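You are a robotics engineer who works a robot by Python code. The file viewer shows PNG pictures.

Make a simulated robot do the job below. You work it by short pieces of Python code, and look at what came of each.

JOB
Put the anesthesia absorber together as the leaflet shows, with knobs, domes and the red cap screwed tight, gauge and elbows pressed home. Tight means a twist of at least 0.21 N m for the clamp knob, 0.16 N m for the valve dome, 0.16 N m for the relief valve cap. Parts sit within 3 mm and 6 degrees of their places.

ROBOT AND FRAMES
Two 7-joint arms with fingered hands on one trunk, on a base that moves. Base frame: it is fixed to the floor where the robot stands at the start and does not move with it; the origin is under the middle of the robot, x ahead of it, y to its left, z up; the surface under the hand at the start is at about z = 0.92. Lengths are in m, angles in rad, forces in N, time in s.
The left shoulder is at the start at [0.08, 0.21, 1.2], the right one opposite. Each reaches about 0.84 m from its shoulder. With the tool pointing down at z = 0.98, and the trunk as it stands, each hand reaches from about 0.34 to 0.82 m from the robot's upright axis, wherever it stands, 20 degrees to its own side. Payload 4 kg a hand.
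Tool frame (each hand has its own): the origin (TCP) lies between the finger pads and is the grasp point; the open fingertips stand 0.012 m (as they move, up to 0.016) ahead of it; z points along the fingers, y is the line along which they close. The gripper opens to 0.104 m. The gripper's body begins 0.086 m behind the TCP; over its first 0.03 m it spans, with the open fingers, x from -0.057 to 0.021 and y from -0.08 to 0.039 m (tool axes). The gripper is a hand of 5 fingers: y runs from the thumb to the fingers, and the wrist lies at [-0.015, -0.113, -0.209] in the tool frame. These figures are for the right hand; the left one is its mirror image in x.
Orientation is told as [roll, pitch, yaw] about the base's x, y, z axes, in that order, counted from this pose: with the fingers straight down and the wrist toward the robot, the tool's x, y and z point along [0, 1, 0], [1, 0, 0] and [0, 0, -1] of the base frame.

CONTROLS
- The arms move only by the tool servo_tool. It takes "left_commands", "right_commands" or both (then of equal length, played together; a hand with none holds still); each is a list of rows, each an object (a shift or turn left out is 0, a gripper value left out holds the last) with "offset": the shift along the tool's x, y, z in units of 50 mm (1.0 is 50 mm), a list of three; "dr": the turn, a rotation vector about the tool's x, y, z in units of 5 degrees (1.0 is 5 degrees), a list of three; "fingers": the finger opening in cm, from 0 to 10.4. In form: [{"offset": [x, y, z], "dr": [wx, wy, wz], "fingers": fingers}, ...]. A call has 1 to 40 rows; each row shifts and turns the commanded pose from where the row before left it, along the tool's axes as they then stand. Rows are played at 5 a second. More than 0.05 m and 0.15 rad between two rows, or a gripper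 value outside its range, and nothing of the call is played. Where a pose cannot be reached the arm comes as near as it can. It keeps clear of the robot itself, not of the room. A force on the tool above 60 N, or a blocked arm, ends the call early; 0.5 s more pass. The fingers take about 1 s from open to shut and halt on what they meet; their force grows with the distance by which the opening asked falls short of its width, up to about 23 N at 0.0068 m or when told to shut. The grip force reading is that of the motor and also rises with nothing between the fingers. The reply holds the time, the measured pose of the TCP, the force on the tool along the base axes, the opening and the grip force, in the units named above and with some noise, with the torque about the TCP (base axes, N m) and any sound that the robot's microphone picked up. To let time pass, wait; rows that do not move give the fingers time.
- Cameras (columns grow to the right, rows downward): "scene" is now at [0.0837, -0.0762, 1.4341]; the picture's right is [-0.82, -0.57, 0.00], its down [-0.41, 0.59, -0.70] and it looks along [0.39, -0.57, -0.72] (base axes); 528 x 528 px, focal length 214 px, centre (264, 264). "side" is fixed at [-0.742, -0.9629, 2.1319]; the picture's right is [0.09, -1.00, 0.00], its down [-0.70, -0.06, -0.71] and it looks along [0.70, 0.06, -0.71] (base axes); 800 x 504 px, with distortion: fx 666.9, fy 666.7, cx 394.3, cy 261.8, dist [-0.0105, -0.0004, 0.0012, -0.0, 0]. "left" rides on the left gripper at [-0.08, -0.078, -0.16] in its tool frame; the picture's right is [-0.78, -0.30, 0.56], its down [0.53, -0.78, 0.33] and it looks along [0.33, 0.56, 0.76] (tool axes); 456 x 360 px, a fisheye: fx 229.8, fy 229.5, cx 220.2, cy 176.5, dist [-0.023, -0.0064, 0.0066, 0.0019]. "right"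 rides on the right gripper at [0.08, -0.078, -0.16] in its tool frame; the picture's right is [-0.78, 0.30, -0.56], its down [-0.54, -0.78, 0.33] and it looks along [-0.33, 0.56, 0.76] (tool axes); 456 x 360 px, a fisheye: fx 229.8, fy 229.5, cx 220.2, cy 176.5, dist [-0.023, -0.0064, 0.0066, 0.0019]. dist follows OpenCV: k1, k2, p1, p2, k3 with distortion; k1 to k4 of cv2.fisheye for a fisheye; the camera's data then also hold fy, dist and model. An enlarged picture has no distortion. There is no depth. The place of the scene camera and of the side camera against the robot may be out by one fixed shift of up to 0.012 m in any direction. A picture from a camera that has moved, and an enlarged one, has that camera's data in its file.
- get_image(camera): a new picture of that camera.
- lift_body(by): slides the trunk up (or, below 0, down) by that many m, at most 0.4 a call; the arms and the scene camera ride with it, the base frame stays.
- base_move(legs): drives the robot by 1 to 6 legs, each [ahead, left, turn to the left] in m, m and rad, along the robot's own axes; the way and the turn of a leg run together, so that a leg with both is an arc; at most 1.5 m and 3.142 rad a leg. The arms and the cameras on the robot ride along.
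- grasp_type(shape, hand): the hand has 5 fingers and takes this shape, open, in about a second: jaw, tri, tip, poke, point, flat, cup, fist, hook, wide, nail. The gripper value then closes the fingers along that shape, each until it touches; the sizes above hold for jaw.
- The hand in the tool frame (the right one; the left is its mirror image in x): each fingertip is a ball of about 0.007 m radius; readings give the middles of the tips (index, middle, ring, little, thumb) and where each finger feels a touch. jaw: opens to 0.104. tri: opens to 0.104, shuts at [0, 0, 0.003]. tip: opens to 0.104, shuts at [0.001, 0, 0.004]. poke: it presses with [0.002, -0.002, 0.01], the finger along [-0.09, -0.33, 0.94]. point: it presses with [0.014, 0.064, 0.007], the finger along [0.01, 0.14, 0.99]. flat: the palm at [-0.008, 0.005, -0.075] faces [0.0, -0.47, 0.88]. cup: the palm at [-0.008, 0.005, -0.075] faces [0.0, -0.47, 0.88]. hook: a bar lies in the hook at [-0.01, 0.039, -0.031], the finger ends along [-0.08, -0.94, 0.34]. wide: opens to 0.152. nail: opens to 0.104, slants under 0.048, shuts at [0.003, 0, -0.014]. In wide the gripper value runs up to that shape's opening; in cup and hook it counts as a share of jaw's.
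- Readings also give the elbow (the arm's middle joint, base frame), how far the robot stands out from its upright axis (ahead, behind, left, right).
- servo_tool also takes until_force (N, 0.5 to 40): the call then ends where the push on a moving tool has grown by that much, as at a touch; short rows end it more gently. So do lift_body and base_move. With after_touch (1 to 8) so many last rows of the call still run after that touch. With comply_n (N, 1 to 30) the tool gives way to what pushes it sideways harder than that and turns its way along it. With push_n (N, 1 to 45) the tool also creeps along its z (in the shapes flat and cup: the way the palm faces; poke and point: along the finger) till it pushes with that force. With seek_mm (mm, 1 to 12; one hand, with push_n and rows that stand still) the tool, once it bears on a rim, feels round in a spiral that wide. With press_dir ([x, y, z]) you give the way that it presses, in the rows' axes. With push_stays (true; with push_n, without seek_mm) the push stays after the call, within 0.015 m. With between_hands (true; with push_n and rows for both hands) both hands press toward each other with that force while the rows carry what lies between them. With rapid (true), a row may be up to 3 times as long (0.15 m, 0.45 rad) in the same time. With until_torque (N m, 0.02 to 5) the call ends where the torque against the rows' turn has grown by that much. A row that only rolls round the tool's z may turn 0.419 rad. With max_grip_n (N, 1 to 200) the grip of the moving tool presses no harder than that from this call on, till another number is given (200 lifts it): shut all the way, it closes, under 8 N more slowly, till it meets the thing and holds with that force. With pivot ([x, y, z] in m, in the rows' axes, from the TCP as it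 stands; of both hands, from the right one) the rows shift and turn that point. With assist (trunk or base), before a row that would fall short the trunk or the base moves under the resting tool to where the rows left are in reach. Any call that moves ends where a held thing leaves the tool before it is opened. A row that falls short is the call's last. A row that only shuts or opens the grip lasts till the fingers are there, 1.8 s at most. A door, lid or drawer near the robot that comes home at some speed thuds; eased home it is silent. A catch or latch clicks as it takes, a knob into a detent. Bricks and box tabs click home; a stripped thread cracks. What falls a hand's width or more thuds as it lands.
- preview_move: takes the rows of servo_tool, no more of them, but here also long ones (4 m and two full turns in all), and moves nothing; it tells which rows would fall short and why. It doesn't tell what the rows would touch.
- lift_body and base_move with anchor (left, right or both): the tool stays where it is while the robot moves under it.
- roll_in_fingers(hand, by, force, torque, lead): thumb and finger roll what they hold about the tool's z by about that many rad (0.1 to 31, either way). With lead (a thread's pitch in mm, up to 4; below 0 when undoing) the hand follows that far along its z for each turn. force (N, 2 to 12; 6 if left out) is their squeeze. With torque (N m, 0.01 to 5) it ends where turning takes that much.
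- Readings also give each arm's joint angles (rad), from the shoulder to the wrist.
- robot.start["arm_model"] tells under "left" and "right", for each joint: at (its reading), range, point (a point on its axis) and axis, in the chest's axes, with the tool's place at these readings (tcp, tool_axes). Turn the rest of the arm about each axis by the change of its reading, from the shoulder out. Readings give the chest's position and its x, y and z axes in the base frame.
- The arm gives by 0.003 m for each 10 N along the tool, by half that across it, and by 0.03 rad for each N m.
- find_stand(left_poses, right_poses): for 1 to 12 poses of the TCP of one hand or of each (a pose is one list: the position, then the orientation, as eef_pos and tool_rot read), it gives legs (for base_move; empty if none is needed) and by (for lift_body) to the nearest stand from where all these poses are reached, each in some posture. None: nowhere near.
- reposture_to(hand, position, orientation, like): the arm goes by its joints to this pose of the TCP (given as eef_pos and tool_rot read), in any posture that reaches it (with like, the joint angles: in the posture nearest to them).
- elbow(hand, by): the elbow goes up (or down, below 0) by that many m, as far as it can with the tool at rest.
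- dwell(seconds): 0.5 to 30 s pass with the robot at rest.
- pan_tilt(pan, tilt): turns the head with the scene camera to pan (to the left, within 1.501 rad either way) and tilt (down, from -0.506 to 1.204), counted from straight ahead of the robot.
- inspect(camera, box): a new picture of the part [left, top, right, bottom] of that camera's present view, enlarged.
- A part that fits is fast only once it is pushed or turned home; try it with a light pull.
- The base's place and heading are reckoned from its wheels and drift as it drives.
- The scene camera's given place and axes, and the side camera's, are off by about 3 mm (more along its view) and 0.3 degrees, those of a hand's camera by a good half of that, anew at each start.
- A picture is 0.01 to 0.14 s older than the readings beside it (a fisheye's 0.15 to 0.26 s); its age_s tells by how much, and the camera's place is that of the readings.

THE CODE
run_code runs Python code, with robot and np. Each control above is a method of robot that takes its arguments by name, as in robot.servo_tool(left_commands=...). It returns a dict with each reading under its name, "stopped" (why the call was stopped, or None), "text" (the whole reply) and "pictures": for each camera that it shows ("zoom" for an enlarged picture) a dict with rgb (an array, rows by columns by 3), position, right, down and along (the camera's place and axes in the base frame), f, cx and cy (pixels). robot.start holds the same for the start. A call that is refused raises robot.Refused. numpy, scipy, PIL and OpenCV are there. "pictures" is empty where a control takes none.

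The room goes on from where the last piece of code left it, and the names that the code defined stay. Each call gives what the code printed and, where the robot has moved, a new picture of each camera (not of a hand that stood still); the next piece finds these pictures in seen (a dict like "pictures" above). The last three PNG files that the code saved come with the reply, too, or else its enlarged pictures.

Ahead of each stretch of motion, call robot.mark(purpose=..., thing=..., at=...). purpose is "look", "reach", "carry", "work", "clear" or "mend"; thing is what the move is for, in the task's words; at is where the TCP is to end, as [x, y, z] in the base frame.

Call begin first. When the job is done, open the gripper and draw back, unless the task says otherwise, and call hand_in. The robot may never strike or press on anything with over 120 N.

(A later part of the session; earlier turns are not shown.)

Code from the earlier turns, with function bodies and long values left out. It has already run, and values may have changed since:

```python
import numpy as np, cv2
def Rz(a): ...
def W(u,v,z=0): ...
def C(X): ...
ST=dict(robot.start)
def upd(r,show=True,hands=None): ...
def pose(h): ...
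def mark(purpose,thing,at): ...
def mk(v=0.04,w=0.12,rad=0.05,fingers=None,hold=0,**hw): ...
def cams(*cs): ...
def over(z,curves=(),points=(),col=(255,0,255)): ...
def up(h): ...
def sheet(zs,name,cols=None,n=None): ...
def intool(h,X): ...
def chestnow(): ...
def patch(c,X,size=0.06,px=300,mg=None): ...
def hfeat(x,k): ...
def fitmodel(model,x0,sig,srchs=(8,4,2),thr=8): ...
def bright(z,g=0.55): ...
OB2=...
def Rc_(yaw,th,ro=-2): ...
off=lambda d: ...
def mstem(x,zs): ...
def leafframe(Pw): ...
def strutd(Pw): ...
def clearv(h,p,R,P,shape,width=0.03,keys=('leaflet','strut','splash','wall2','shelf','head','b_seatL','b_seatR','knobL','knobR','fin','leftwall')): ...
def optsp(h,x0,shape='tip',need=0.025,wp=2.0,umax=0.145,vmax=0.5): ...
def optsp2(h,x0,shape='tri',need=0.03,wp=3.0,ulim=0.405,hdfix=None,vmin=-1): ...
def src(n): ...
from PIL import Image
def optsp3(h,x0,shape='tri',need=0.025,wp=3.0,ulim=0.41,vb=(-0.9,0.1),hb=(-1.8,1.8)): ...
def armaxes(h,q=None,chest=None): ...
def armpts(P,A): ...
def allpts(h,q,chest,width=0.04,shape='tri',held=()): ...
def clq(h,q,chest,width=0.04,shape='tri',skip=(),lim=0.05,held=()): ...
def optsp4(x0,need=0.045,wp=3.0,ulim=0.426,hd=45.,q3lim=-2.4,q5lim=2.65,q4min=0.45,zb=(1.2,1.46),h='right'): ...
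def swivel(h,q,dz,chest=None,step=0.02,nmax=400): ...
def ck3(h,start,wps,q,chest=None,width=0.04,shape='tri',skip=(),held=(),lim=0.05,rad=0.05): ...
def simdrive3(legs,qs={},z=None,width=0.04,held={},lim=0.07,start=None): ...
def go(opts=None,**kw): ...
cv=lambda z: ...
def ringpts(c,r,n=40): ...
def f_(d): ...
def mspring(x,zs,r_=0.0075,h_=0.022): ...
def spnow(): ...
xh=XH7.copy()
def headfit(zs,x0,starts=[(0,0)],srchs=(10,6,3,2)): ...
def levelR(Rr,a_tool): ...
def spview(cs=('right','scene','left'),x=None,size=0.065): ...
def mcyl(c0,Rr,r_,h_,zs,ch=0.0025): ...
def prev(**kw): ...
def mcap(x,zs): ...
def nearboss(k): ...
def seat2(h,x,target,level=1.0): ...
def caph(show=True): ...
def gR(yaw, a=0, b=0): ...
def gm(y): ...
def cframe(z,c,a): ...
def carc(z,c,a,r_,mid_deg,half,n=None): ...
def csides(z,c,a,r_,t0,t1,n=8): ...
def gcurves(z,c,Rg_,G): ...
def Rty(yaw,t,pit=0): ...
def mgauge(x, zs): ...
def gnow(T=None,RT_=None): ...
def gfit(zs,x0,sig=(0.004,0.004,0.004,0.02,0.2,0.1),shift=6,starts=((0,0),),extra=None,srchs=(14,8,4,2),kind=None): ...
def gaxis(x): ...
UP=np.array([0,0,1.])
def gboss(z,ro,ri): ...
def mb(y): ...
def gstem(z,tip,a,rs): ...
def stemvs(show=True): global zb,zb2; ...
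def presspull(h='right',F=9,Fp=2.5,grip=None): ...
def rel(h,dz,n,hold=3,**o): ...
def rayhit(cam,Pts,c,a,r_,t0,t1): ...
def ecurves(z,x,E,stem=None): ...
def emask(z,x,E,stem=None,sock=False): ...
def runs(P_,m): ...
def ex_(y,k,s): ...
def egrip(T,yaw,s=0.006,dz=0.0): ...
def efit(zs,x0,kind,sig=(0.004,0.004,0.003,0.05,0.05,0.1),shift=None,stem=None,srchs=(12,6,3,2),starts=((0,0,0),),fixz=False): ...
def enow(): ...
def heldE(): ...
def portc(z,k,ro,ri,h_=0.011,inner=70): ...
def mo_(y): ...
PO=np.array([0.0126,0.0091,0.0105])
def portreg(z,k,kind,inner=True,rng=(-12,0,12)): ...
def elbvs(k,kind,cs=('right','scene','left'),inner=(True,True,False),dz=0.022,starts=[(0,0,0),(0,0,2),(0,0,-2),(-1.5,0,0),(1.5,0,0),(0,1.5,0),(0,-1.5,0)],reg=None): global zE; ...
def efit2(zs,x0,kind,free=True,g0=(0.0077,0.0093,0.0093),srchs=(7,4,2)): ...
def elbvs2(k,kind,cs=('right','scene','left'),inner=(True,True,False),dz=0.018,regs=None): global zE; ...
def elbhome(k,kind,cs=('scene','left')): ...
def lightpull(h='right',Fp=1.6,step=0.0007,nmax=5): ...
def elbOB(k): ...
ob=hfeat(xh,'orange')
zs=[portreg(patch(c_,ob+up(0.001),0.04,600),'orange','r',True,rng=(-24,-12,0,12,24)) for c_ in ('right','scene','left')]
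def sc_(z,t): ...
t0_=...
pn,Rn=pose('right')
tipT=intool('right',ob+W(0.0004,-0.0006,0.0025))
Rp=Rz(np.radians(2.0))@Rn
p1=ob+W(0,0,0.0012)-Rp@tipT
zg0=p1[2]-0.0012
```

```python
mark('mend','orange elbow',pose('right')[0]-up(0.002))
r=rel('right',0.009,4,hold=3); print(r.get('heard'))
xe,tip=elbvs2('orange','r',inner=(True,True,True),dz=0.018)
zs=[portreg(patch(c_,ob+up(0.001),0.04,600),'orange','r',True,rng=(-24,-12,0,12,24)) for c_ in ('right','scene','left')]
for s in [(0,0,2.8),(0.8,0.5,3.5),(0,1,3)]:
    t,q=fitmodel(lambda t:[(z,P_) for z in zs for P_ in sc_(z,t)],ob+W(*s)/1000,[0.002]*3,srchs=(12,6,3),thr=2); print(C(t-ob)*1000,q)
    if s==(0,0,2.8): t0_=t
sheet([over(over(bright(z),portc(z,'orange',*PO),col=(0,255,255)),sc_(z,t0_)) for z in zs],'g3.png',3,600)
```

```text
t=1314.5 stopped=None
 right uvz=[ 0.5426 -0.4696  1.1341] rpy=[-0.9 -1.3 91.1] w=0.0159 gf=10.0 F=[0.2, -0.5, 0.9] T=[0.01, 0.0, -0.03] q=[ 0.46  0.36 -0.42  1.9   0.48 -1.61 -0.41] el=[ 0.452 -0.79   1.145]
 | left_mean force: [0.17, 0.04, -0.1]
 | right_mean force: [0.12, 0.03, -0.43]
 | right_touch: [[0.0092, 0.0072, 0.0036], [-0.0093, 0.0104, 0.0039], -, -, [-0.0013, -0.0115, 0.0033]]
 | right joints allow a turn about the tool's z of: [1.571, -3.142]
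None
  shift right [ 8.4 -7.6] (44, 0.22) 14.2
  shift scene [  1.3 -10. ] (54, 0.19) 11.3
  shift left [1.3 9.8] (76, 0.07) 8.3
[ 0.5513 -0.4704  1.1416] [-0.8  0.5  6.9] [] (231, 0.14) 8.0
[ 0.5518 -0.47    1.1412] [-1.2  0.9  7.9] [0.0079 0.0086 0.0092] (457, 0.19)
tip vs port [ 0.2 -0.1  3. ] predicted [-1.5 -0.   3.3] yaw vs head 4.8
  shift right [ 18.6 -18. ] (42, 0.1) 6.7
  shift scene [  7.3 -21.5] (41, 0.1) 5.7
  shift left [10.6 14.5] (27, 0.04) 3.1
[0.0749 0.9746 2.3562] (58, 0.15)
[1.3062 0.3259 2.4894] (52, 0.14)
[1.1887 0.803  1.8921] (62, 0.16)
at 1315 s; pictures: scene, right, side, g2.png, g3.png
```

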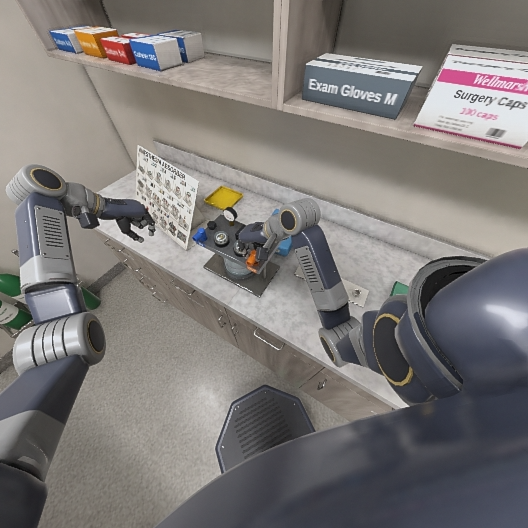

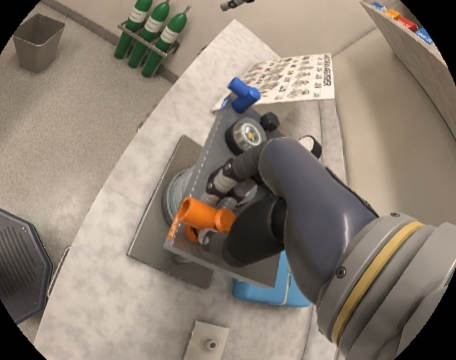

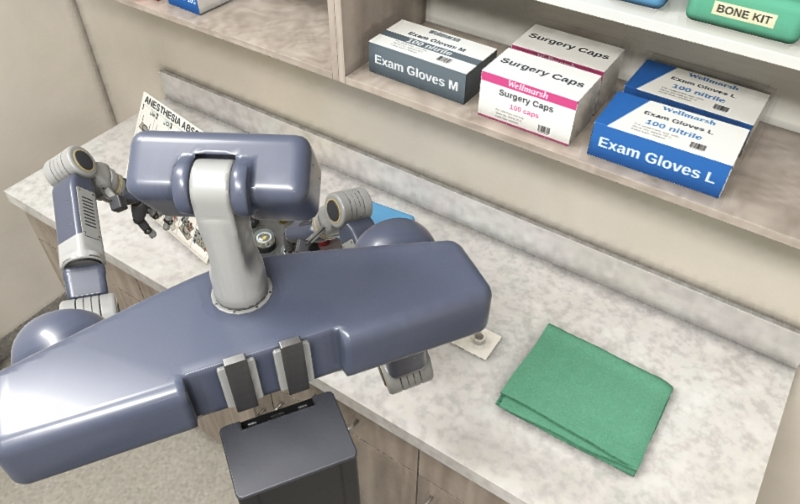

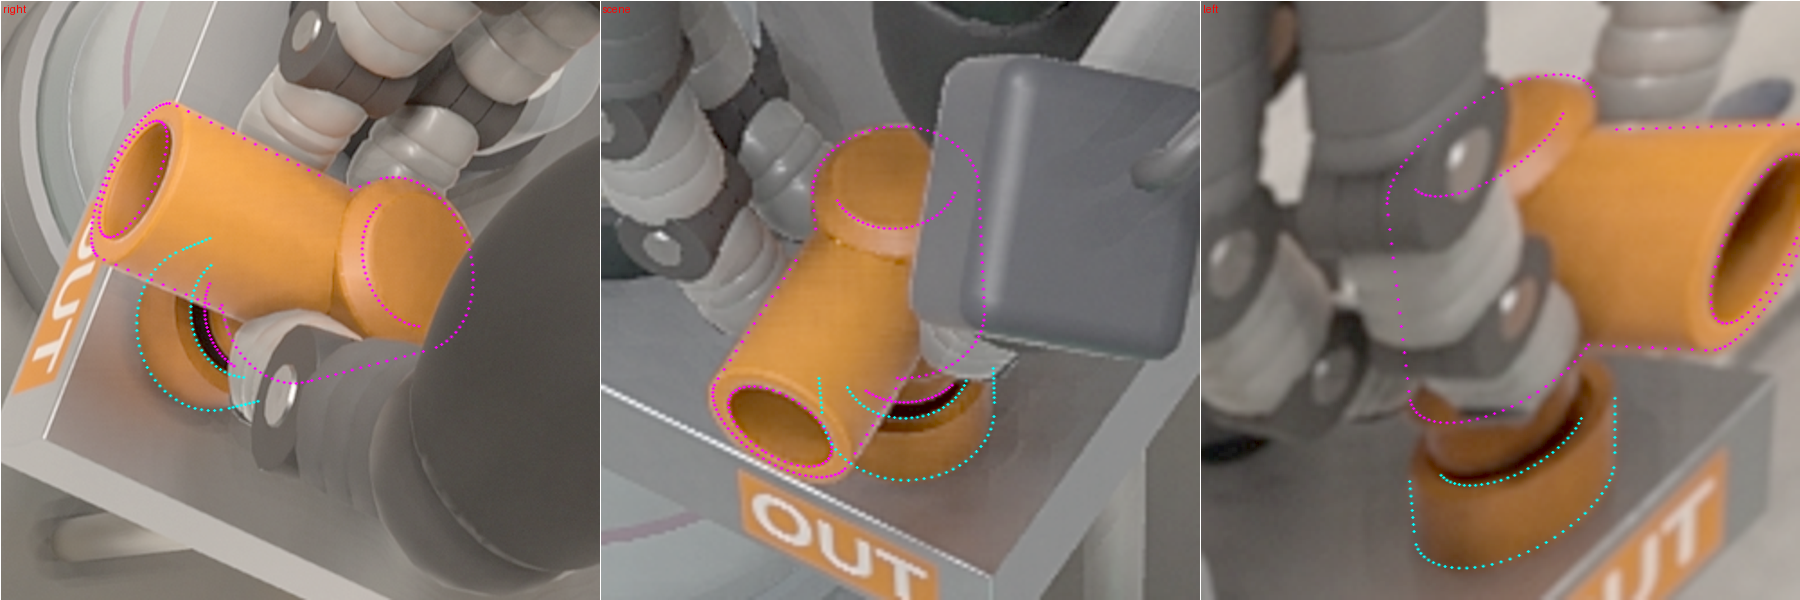

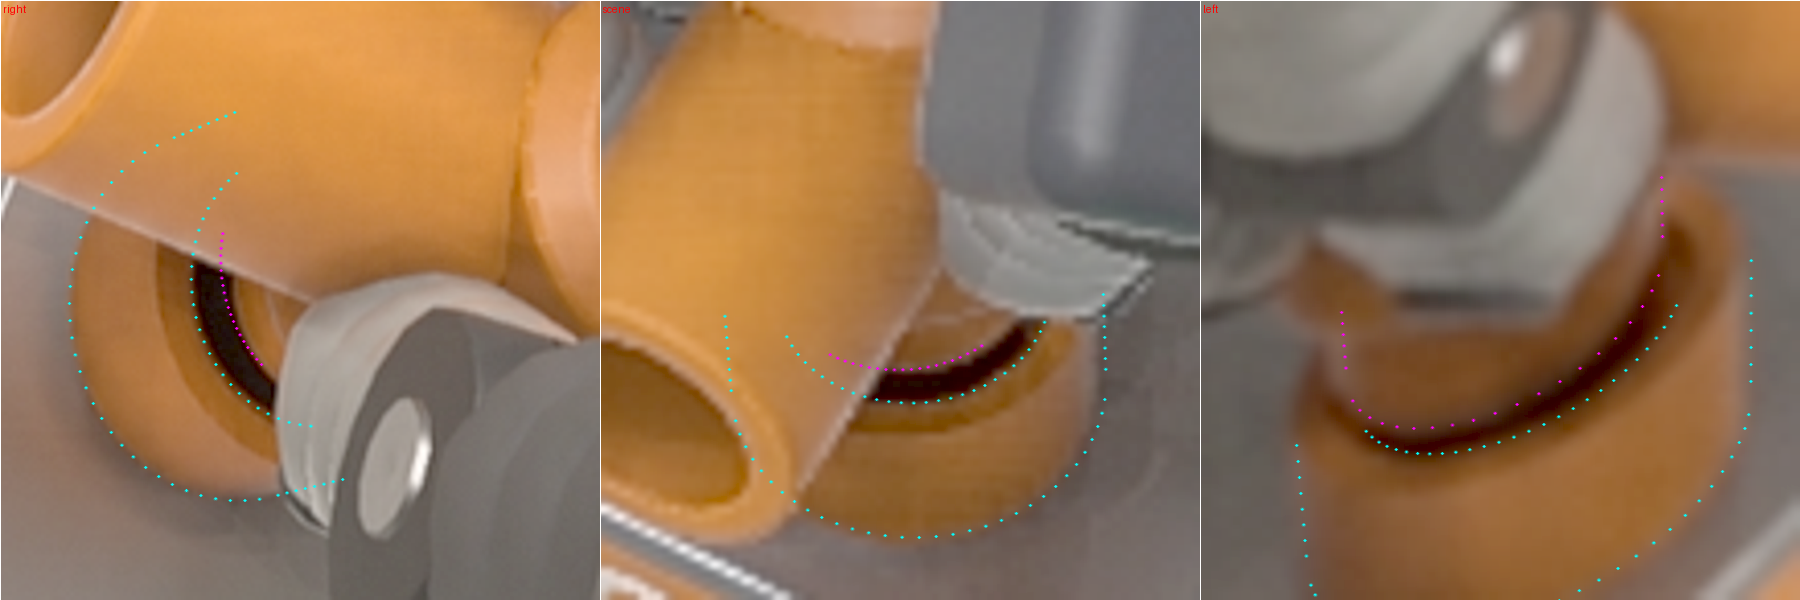

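```python
pn,Rn=pose('right'); eT=intool('right',xe[:3]); eRT=Rn.T@gR(xe[5],xe[3],xe[4]); tipT=intool('right',ob+W(0.0008,0.0007,0.0024)); Rp=Rz(np.radians(-4.2))@Rn
p1=ob+W(0,0,0.002)-Rp@tipT
go({'until_force':3},right=[(p1,Rp)],v=0.002,w=0.04,hold=2)
xe,tip=elbvs2('orange','r',inner=(True,True,True),dz=0.018)
zs=[portreg(patch(c_,ob+up(0.001),0.04,600),'orange','r',True,rng=(-24,-12,0,12,24)) for c_ in ('right','scene','left')]
for s in [(0,0,2.2),(0.5,0.5,2),(0,-1,2.2)]:
    t,q=fitmodel(lambda t:[(z,P_) for z in zs for P_ in sc_(z,t)],ob+W(*s)/1000,[0.002]*3,srchs=(12,6,3),thr=2); print(C(t-ob)*1000,q)
    if s==(0,0,2.2): t0_=t
sheet([over(over(bright(z),portc(z,'orange',*PO),col=(0,255,255)),sc_(z,t0_)) for z in zs],'g3.png',3,600)
```

```text
t=1315.5 stopped=None
 right uvz=[ 0.5438 -0.4679  1.1347] rpy=[-1.3 -1.7 87. ] w=0.0158 gf=9.9 F=[-0.9, -0.4, -0.1] T=[0.01, 0.01, -0.02] q=[ 0.44  0.35 -0.43  1.92  0.42 -1.59 -0.34] el=[ 0.445 -0.793  1.142]
 | left_mean force: [-0.22, 0.05, 0.26]
 | right_mean force: [-0.08, 0.41, -0.19]
 | right_touch: [[0.0085, 0.0082, 0.0043], [-0.0075, 0.0102, 0.0043], -, -, [-0.0008, -0.0121, 0.0031]]
 | right joints allow a turn about the tool's z of: [3.84, -3.316]
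   right err uvz mm [2.  1.7 1. ] deg [ 0.38 -0.36  0.07]
  shift right [13.7 -7.1] (41, 0.09) 12.7
  shift scene [-1.7 -9.5] (50, 0.13) 10.5
  shift left [ 1.8 11.8] (76, 0.08) 7.8
[ 0.5509 -0.4703  1.1414] [-0.7  0.7  1.5] [] (193, 0.18) 5.9
[ 0.5501 -0.4707  1.1413] [-0.7 -0.1  1.1] [0.0079 0.0086 0.0092] (463, 0.24)
tip vs port [-0.7 -0.5  3.1] predicted [2.2 2.  3.1] yaw vs head -2.0
  shift right [ 30.2 -18.7] (39, 0.1) 6.1
  shift scene [ -3.7 -20.8] (36, 0.08) 5.4
  shift left [10.1 24.6] (17, 0.04) 2.7
[0.2249 0.0702 1.7427] (65, 0.19)
[0.2858 0.1818 1.5879] (66, 0.17)
[ 0.2255 -0.1693  1.9081] (63, 0.18)
at 1316 s; pictures: scene, right, side, g2.png, g3.png
```

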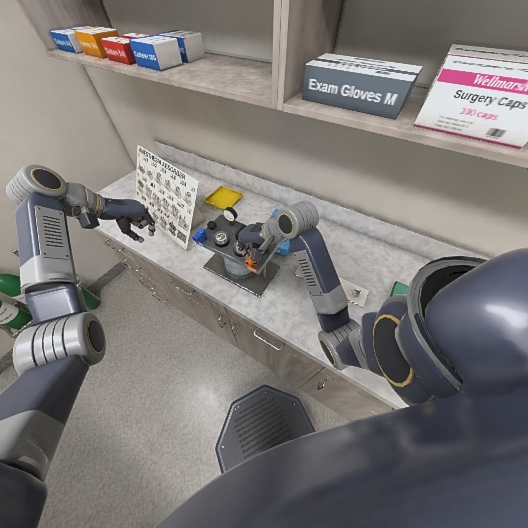

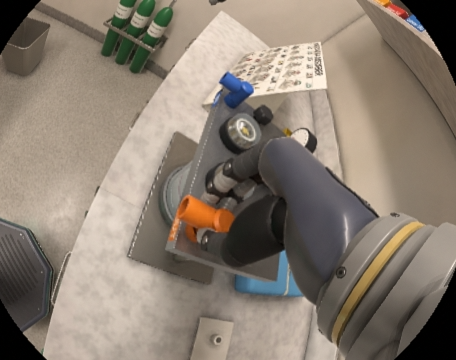

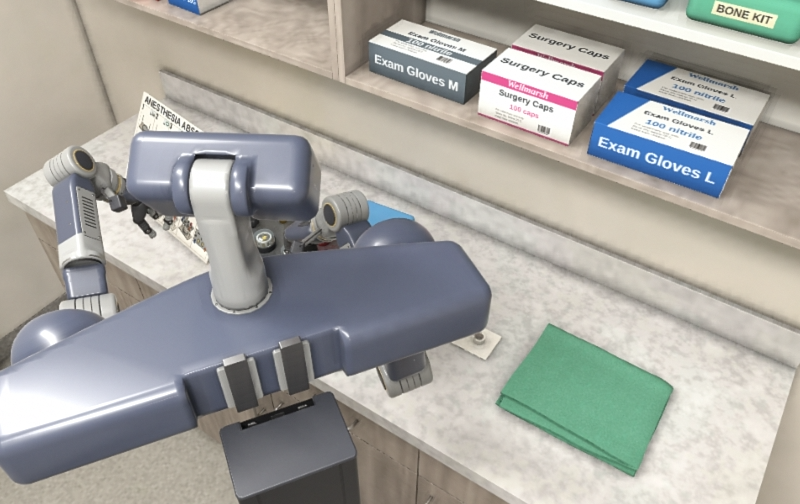

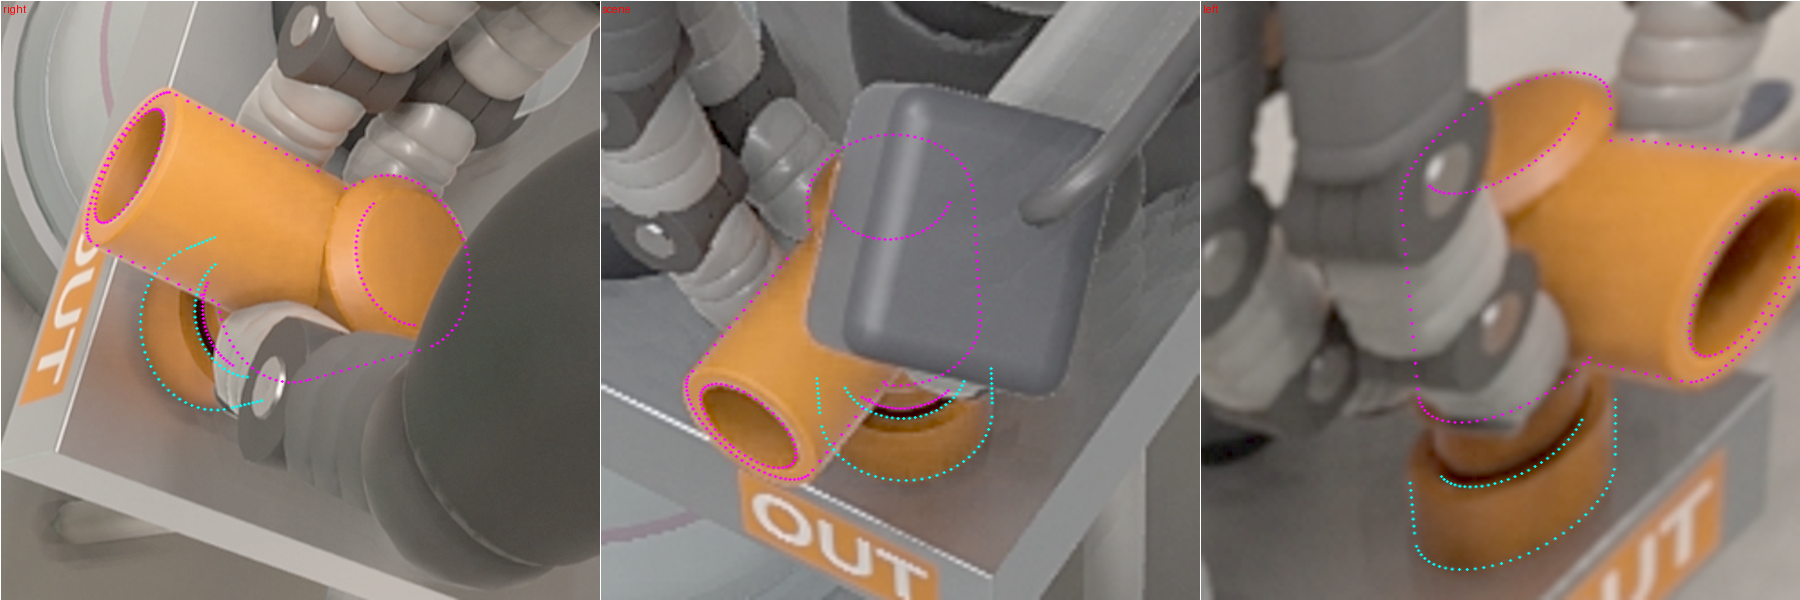

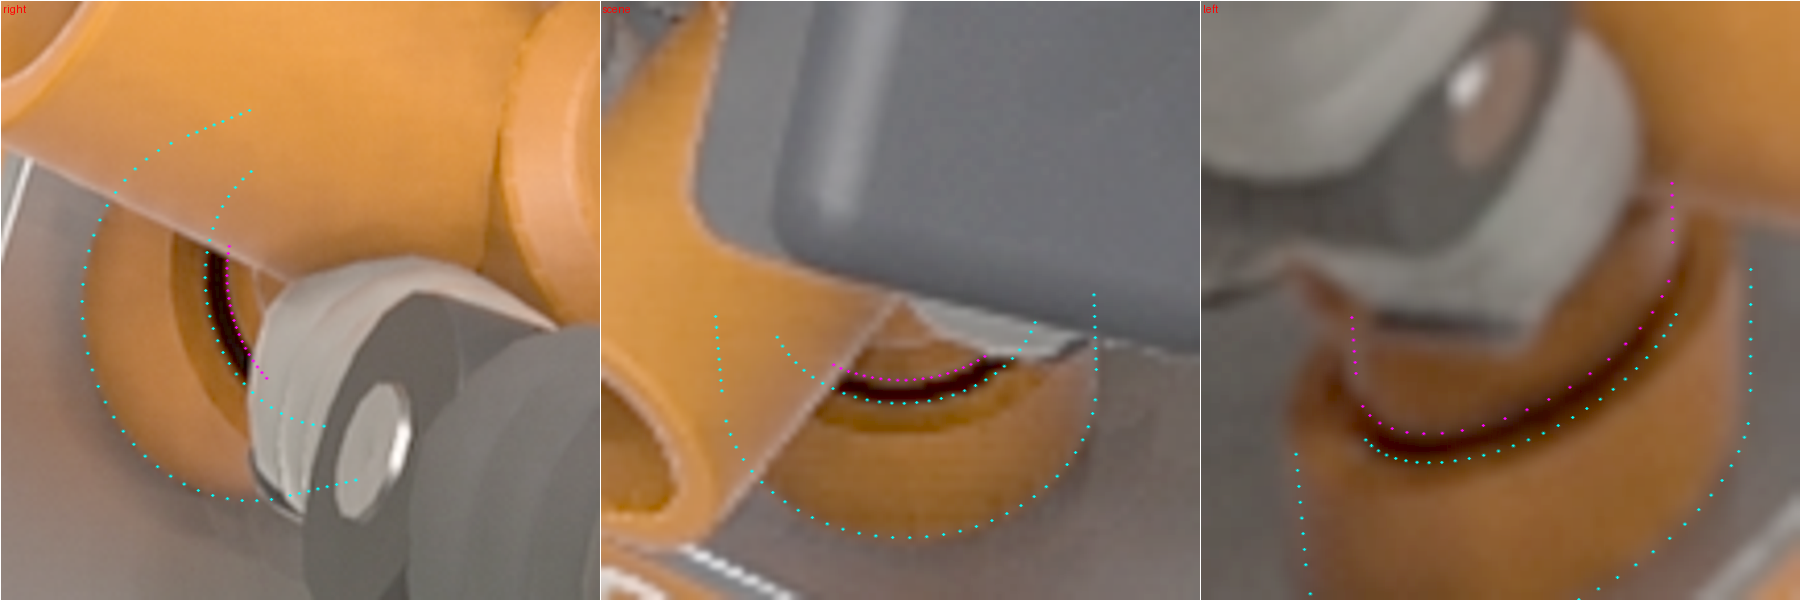

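```python
pn,Rn=pose('right'); ST.pop('heard',None); zg0=pn[2]-0.0018
go({'until_force':6},right=[(pn-up(0.0155),Rn)],v=0.002,hold=2)
print('depth mm',(zg0-pose('right')[0][2])*1000,ST.get('heard'))
r=robot.dwell(seconds=0.5); upd(r,False); print(r['right_mean force'],r.get('heard'))
elbhome('orange','r',('right','scene','left'))
```

```text
t=1318.0 stopped=stopped in row 10 (right hand): the force on the tool changed by as much as was asked; the commanded pose now lies on the row's line, as far along as the tool got
 right uvz=[ 0.5432 -0.4684  1.1233] rpy=[-1.3 -1.7 87.1] w=0.0169 gf=10.3 F=[-0.2, 1.7, 0.8] T=[-0.05, 0.0, 0.02] q=[ 0.45  0.32 -0.43  1.91  0.41 -1.56 -0.36] el=[ 0.442 -0.8    1.14 ]
 | right_touch: [[0.0074, 0.0082, 0.0031], [-0.0081, 0.0098, 0.004], -, -, [0.0004, -0.0119, 0.003]]
 | right joints allow a turn about the tool's z of: [1.571, -3.316]
 | heard: snap
   right err uvz mm [-0.6 -0.4  4.1] deg [-0.    0.    0.11]
depth mm 9.600000000000053 snap
[0.48, 1.51, 0.79] None
[ 0.5506 -0.4696  1.1302] [-0.   0.   1.9] [ 6.2 -5.   2.1 -2.1  6.   2.2] (237, 0.19) 7.8
yaw vs head -1.2
at 1318 s; pictures: scene, right, side, g2.png
```

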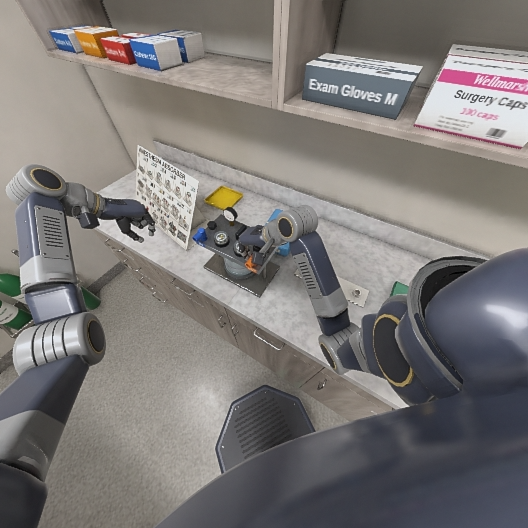

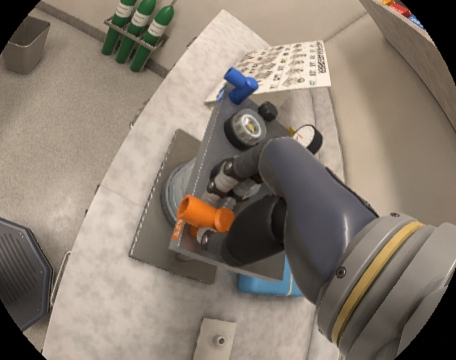

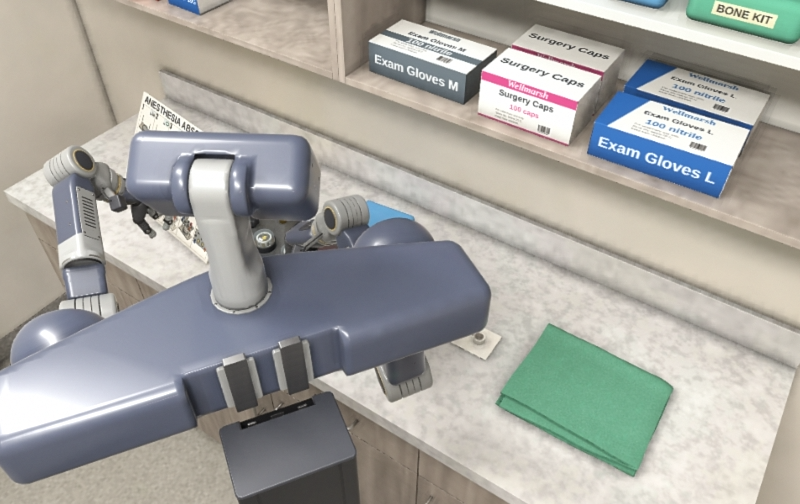

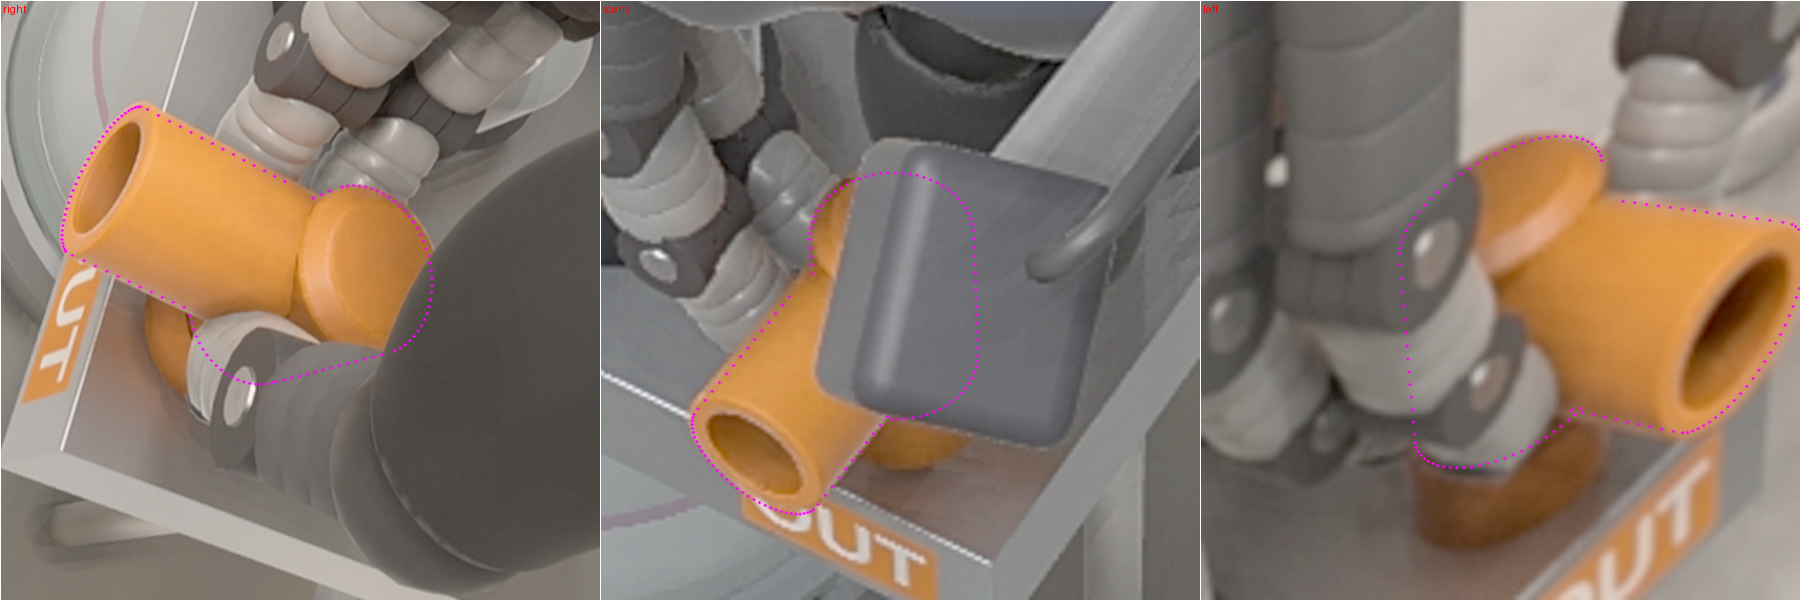

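```python
mark('work','orange elbow',pose('right')[0]); zc0=pose('right')[0][2]; r=lightpull(Fp=1.25,step=0.0005,nmax=5)
```

```text
pull [1.51, 2.3, 1.54] dz 0.0 None
 pull [0.59, 2.18, -0.36] dz 0.3 None
 pull [1.06, 2.0, -0.77] dz 0.4 None
 pull [1.75, 0.53, -2.38] dz 0.6 None
at 1322 s; pictures: scene, side
```

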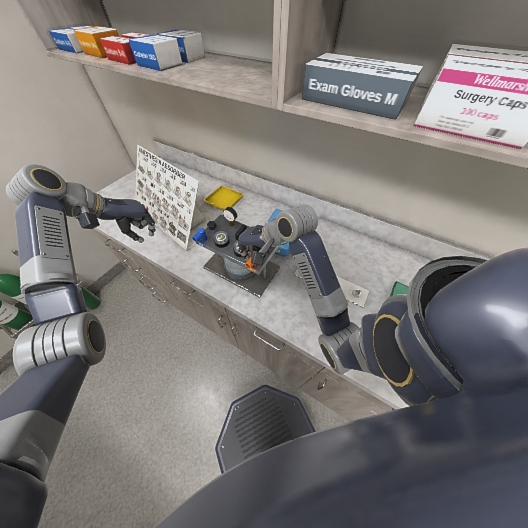

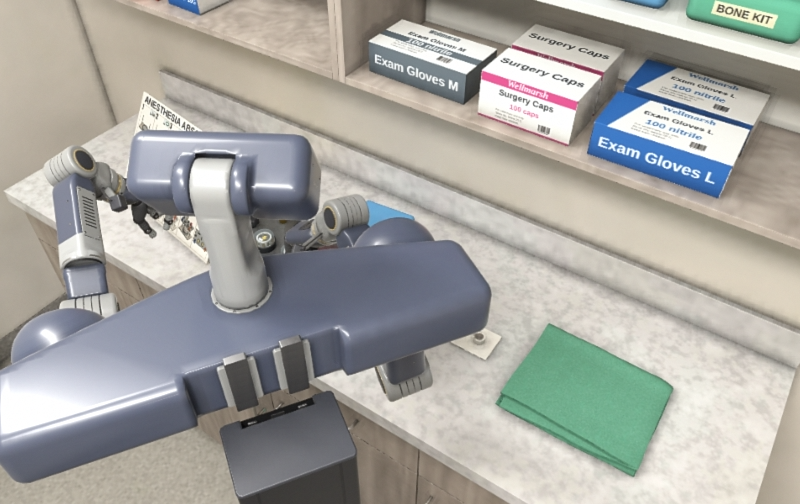

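```python
pn,Rn=pose('right'); mark('clear','orange elbow',W(0.67,-0.67,1.12)); ST.pop('heard',None)
r=robot.servo_tool(right_commands=[{'offset':[float(a) for a in Rn.T@up(-0.002)/0.05]},{},{'fingers':3.3}]); upd(r,hands=['right']); print(r.get('heard'))
OB2['orangeon']=elbOB('orange'); OB2.pop('lefthand',None)
pn,Rn=pose('right'); pl,Rl=pose('left')
wr=[(pn+up(0.045),Rn),(W(0.60,-0.57,1.155),Rc_(80,0,0)),(W(0.67,-0.67,1.12),Rc_(72,0,0))]
wl=[(pl+W(-0.06,-0.02,0.0),Rl)]
q=ck3('right',(pn,Rn),wr,np.array(ST['right_joint angles']),width=0.033,lim=0.035,rad=0.02)
q=ck3('left',(pl,Rl),wl,np.array(ST['left_joint angles']),width=0.07,shape='tip',lim=0.1)
prev(right=wr,left=wl,v=0.025,w=0.1,rad=0.02)
```

```text
t=1323.9 stopped=None
 right uvz=[ 0.544  -0.4693  1.1224] rpy=[-1.1 -1.7 87. ] w=0.0335 gf=0.2 F=[-0.2, -0.7, 0.8] T=[0.0, -0.02, 0.0] q=[ 0.45  0.31 -0.43  1.91  0.41 -1.56 -0.37] el=[ 0.441 -0.798  1.139]
 | left_mean force: [0.25, -0.15, -0.08]
 | right_mean force: [0.16, 0.39, 0.63]
 | right joints allow a turn about the tool's z of: [1.571, -3.316]
None
right ikerr 0.0000 q [ 0.94  0.25 -0.1   1.97  0.6  -1.82 -0.8 ] min [ 0.44  0.25 -0.42  1.9   0.42 -1.83 -0.8 ] max [ 0.94  0.43 -0.1   2.06  0.6  -1.57 -0.31] [('b_seatR', (0.004, 'index', 0.0)), ('orangeon', (0.004, 'tips', 0.0)), ('b_orange', (0.015, 'tips', 0.0)), ('head', (0.023, 'tips', 0.0)), ('can', (0.032, 'tips', 0.0))]
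left ikerr 0.0000 q [ 0.15  0.96 -0.14  1.11  0.74 -1.75 -0.98] min [ 0.05  0.96 -0.16  0.81  0.72 -1.75 -1.01] max [ 0.15  1.11 -0.14  1.11  0.74 -1.59 -0.98] [('blueon', (0.092, 'tips', 0.0))]
every row is in reach
left fingertips at the last pose, as now bent (base frame): [[0.206, -0.362, 1.184], [0.197, -0.343, 1.236], [0.205, -0.328, 1.244], [0.211, -0.319, 1.249], [0.182, -0.342, 1.185]]
right fingertips at the last pose, as now bent (base frame): [[0.267, -0.889, 1.116], [0.28, -0.902, 1.116], [0.268, -0.934, 1.178], [0.275, -0.943, 1.184], [0.238, -0.927, 1.118]]
at 1324 s; pictures: scene, right, side
```

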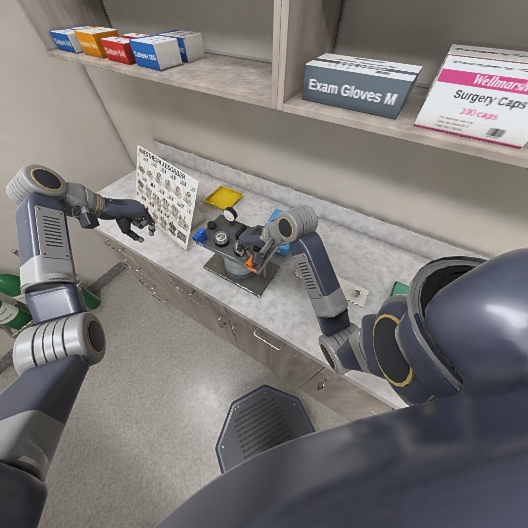

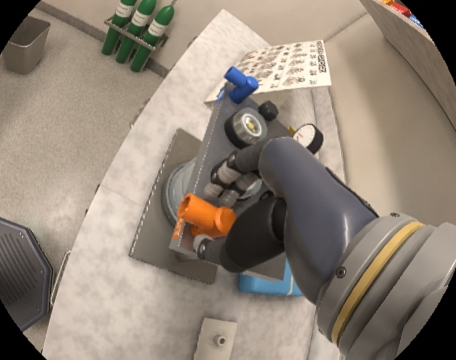

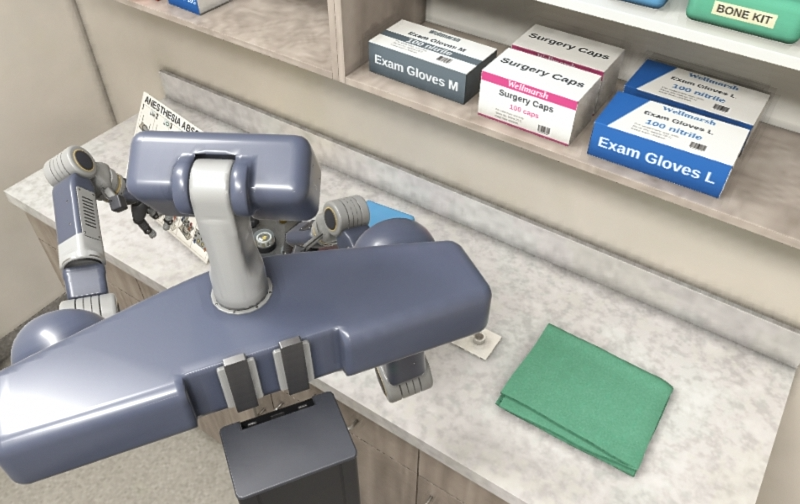

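```python
rows=mk(right=wr,left=wl,v=0.025,w=0.1,rad=0.02,hold=1)[0]; n_=len(rows['right_commands'])
zc=np.cumsum([np.linalg.norm(a.get('offset',[0,0,0]))*0.05 for a in rows['right_commands']]); i_=int(np.argmax(zc>0.06))
for k_ in rows:
    for a in rows[k_]: a.pop('fingers',None)
rows['right_commands'][i_]['fingers']=7.0; rows['left_commands'][2]['fingers']=7.0
r=robot.servo_tool(**rows); upd(r); print(n_,i_,r.get('heard'))
cams('right','scene','left','side')
hc_=hfeat(xh,'apl')*0.5+hfeat(xh,'blue')*0.5
Image.fromarray(bright(patch('scene',xh[:3]-up(0.04),0.40,1000))['rgb']).save('/tmp/f1.png')
Image.fromarray(bright(patch('left',xh[:3]-up(0.03),0.38,1000))['rgb']).save('/tmp/f2.png')
elbhome('orange','r',('scene','left'))
```

```text
t=1327.4 stopped=None
 left uvz=[ 0.3413 -0.2112  1.1881] rpy=[ 0.  -0.1 -9.1] w=0.0714 gf=0.0 F=[-0.9, 0.2, -0.1] T=[0.02, 0.01, 0.0] q=[ 0.15  0.95 -0.14  1.12  0.74 -1.75 -0.98] el=[ 0.101 -0.399  1.24 ]
 right uvz=[ 0.6688 -0.6704  1.1209] rpy=[-0.1  0.6 72.1] w=0.0683 gf=0.0 F=[0.0, -0.2, -0.8] T=[-0.01, 0.04, 0.01] q=[ 0.92  0.25 -0.07  1.98  0.59 -1.83 -0.8 ] el=[ 0.427 -0.827  1.136]
 | left joints allow a turn about the tool's z of: [1.047, -3.316]
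 | right joints allow a turn about the tool's z of: [1.745, -3.142]
15 3 None
[ 0.551  -0.4699  1.1295] [-0.  -0.   1.9] [ 2.8 -6.4  3.5  3.3] (228, 0.17) 8.4
yaw vs head -1.2
at 1327 s; pictures: scene, right, left, side, f1.png, f2.png, g2.png
```

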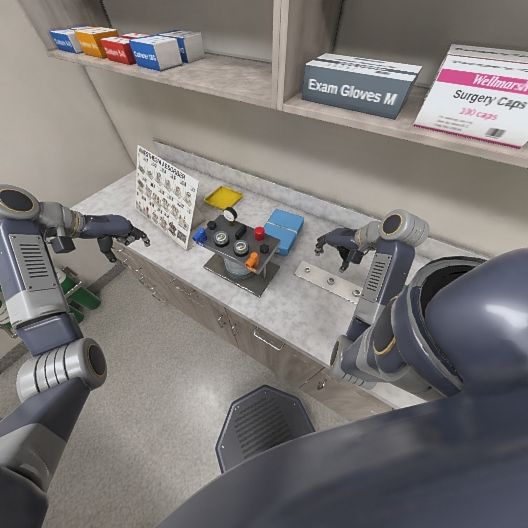

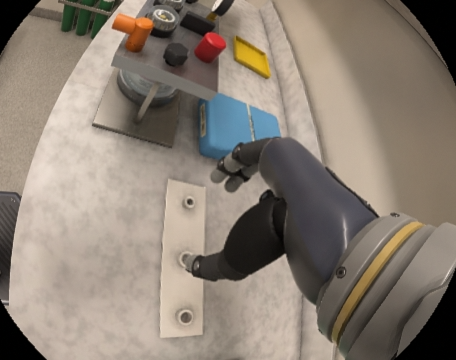

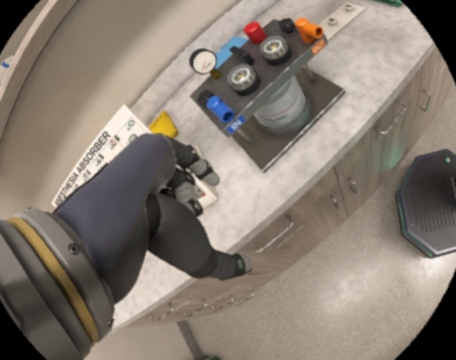

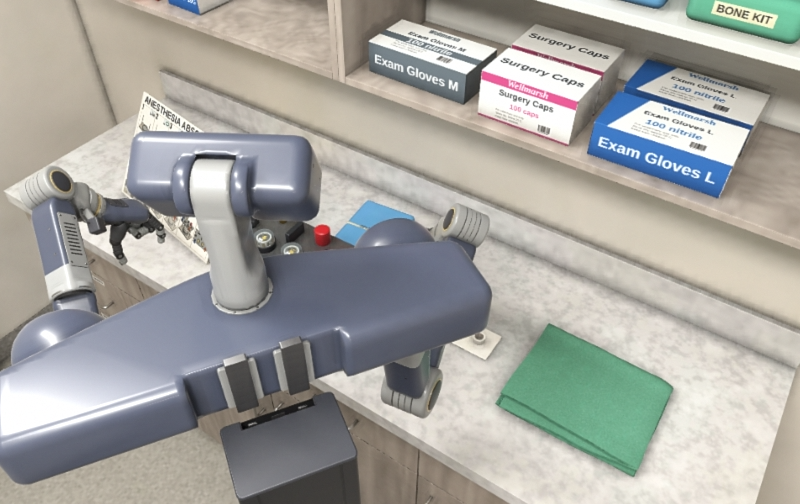

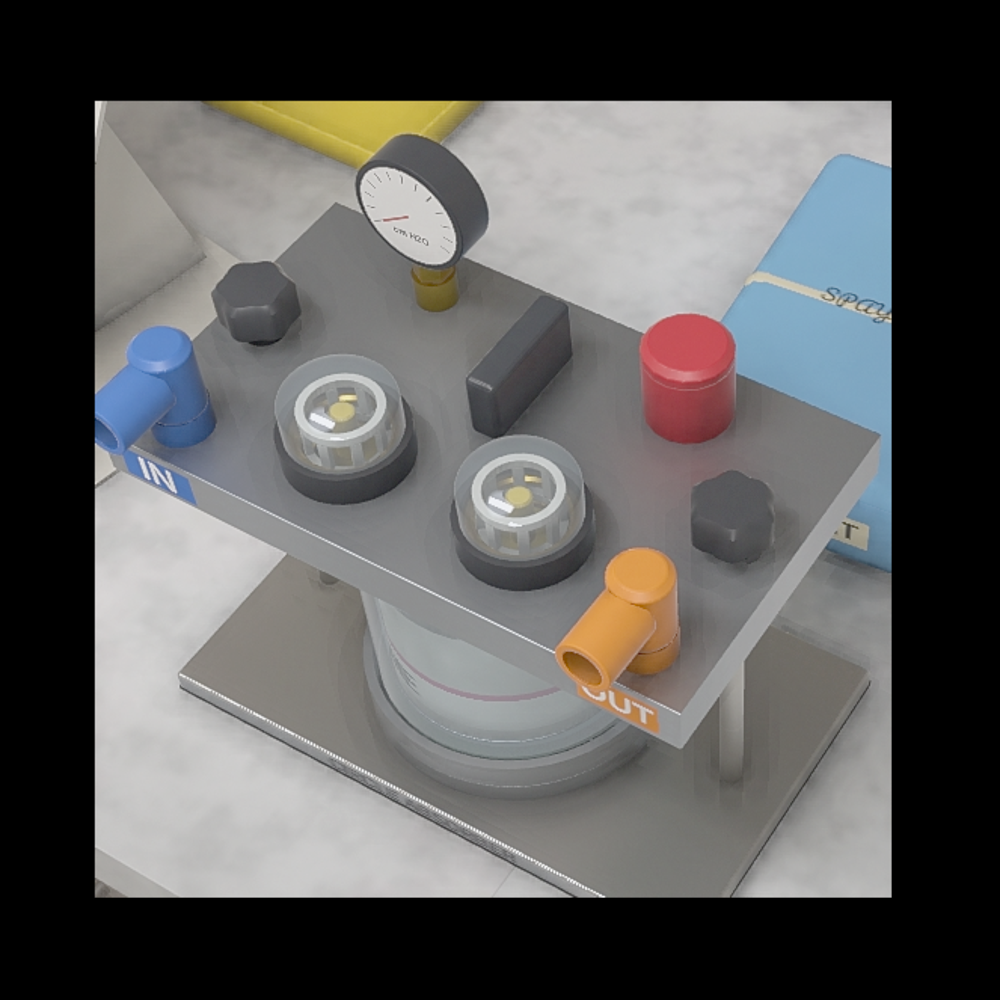

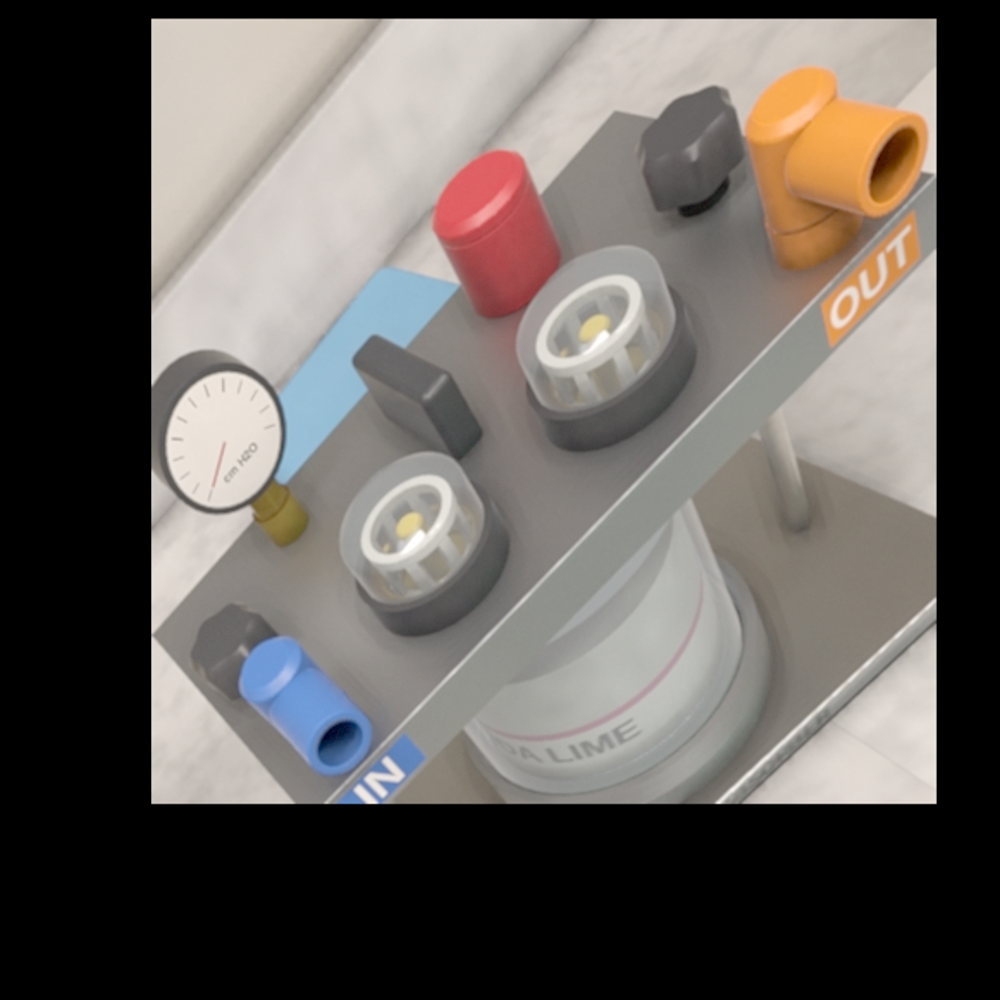

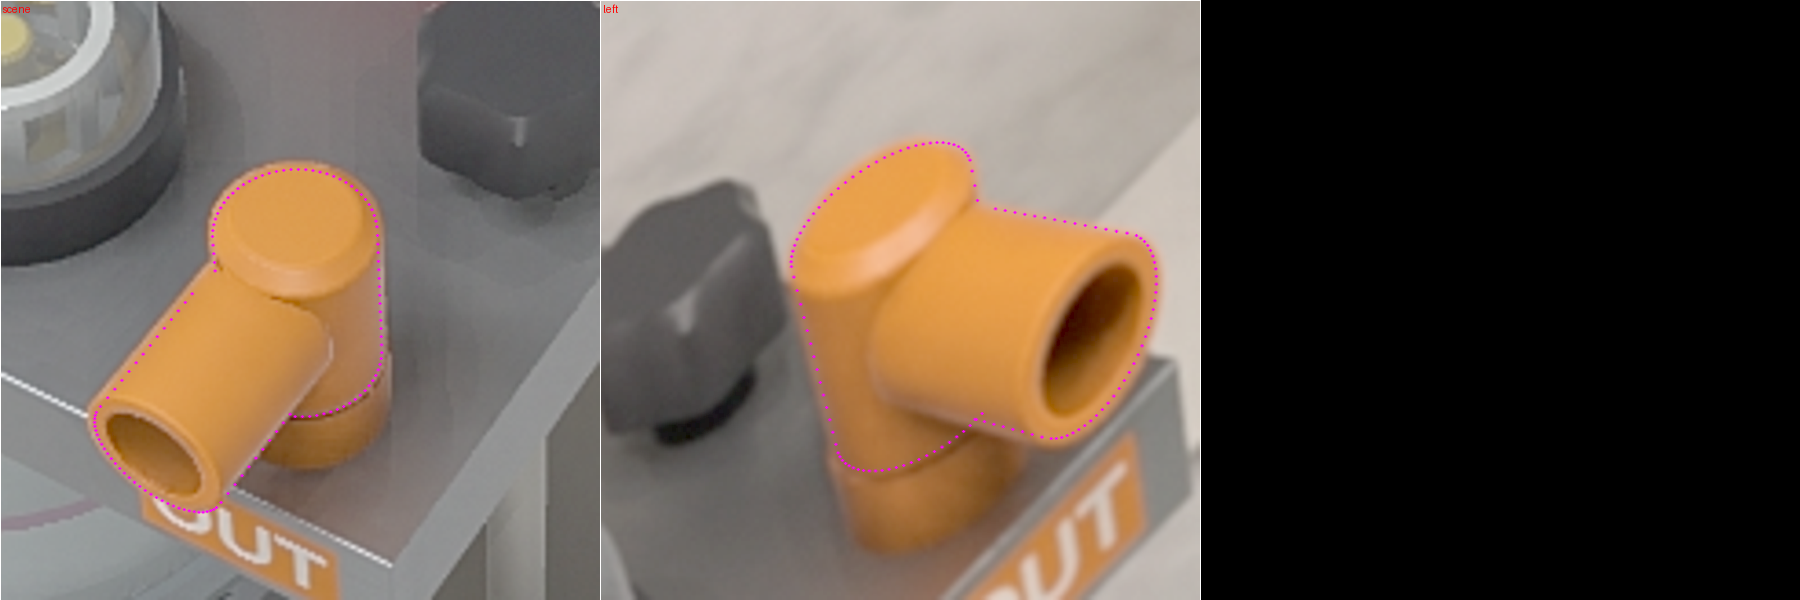

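Request:
hand_in()

```text
Handed in.
```

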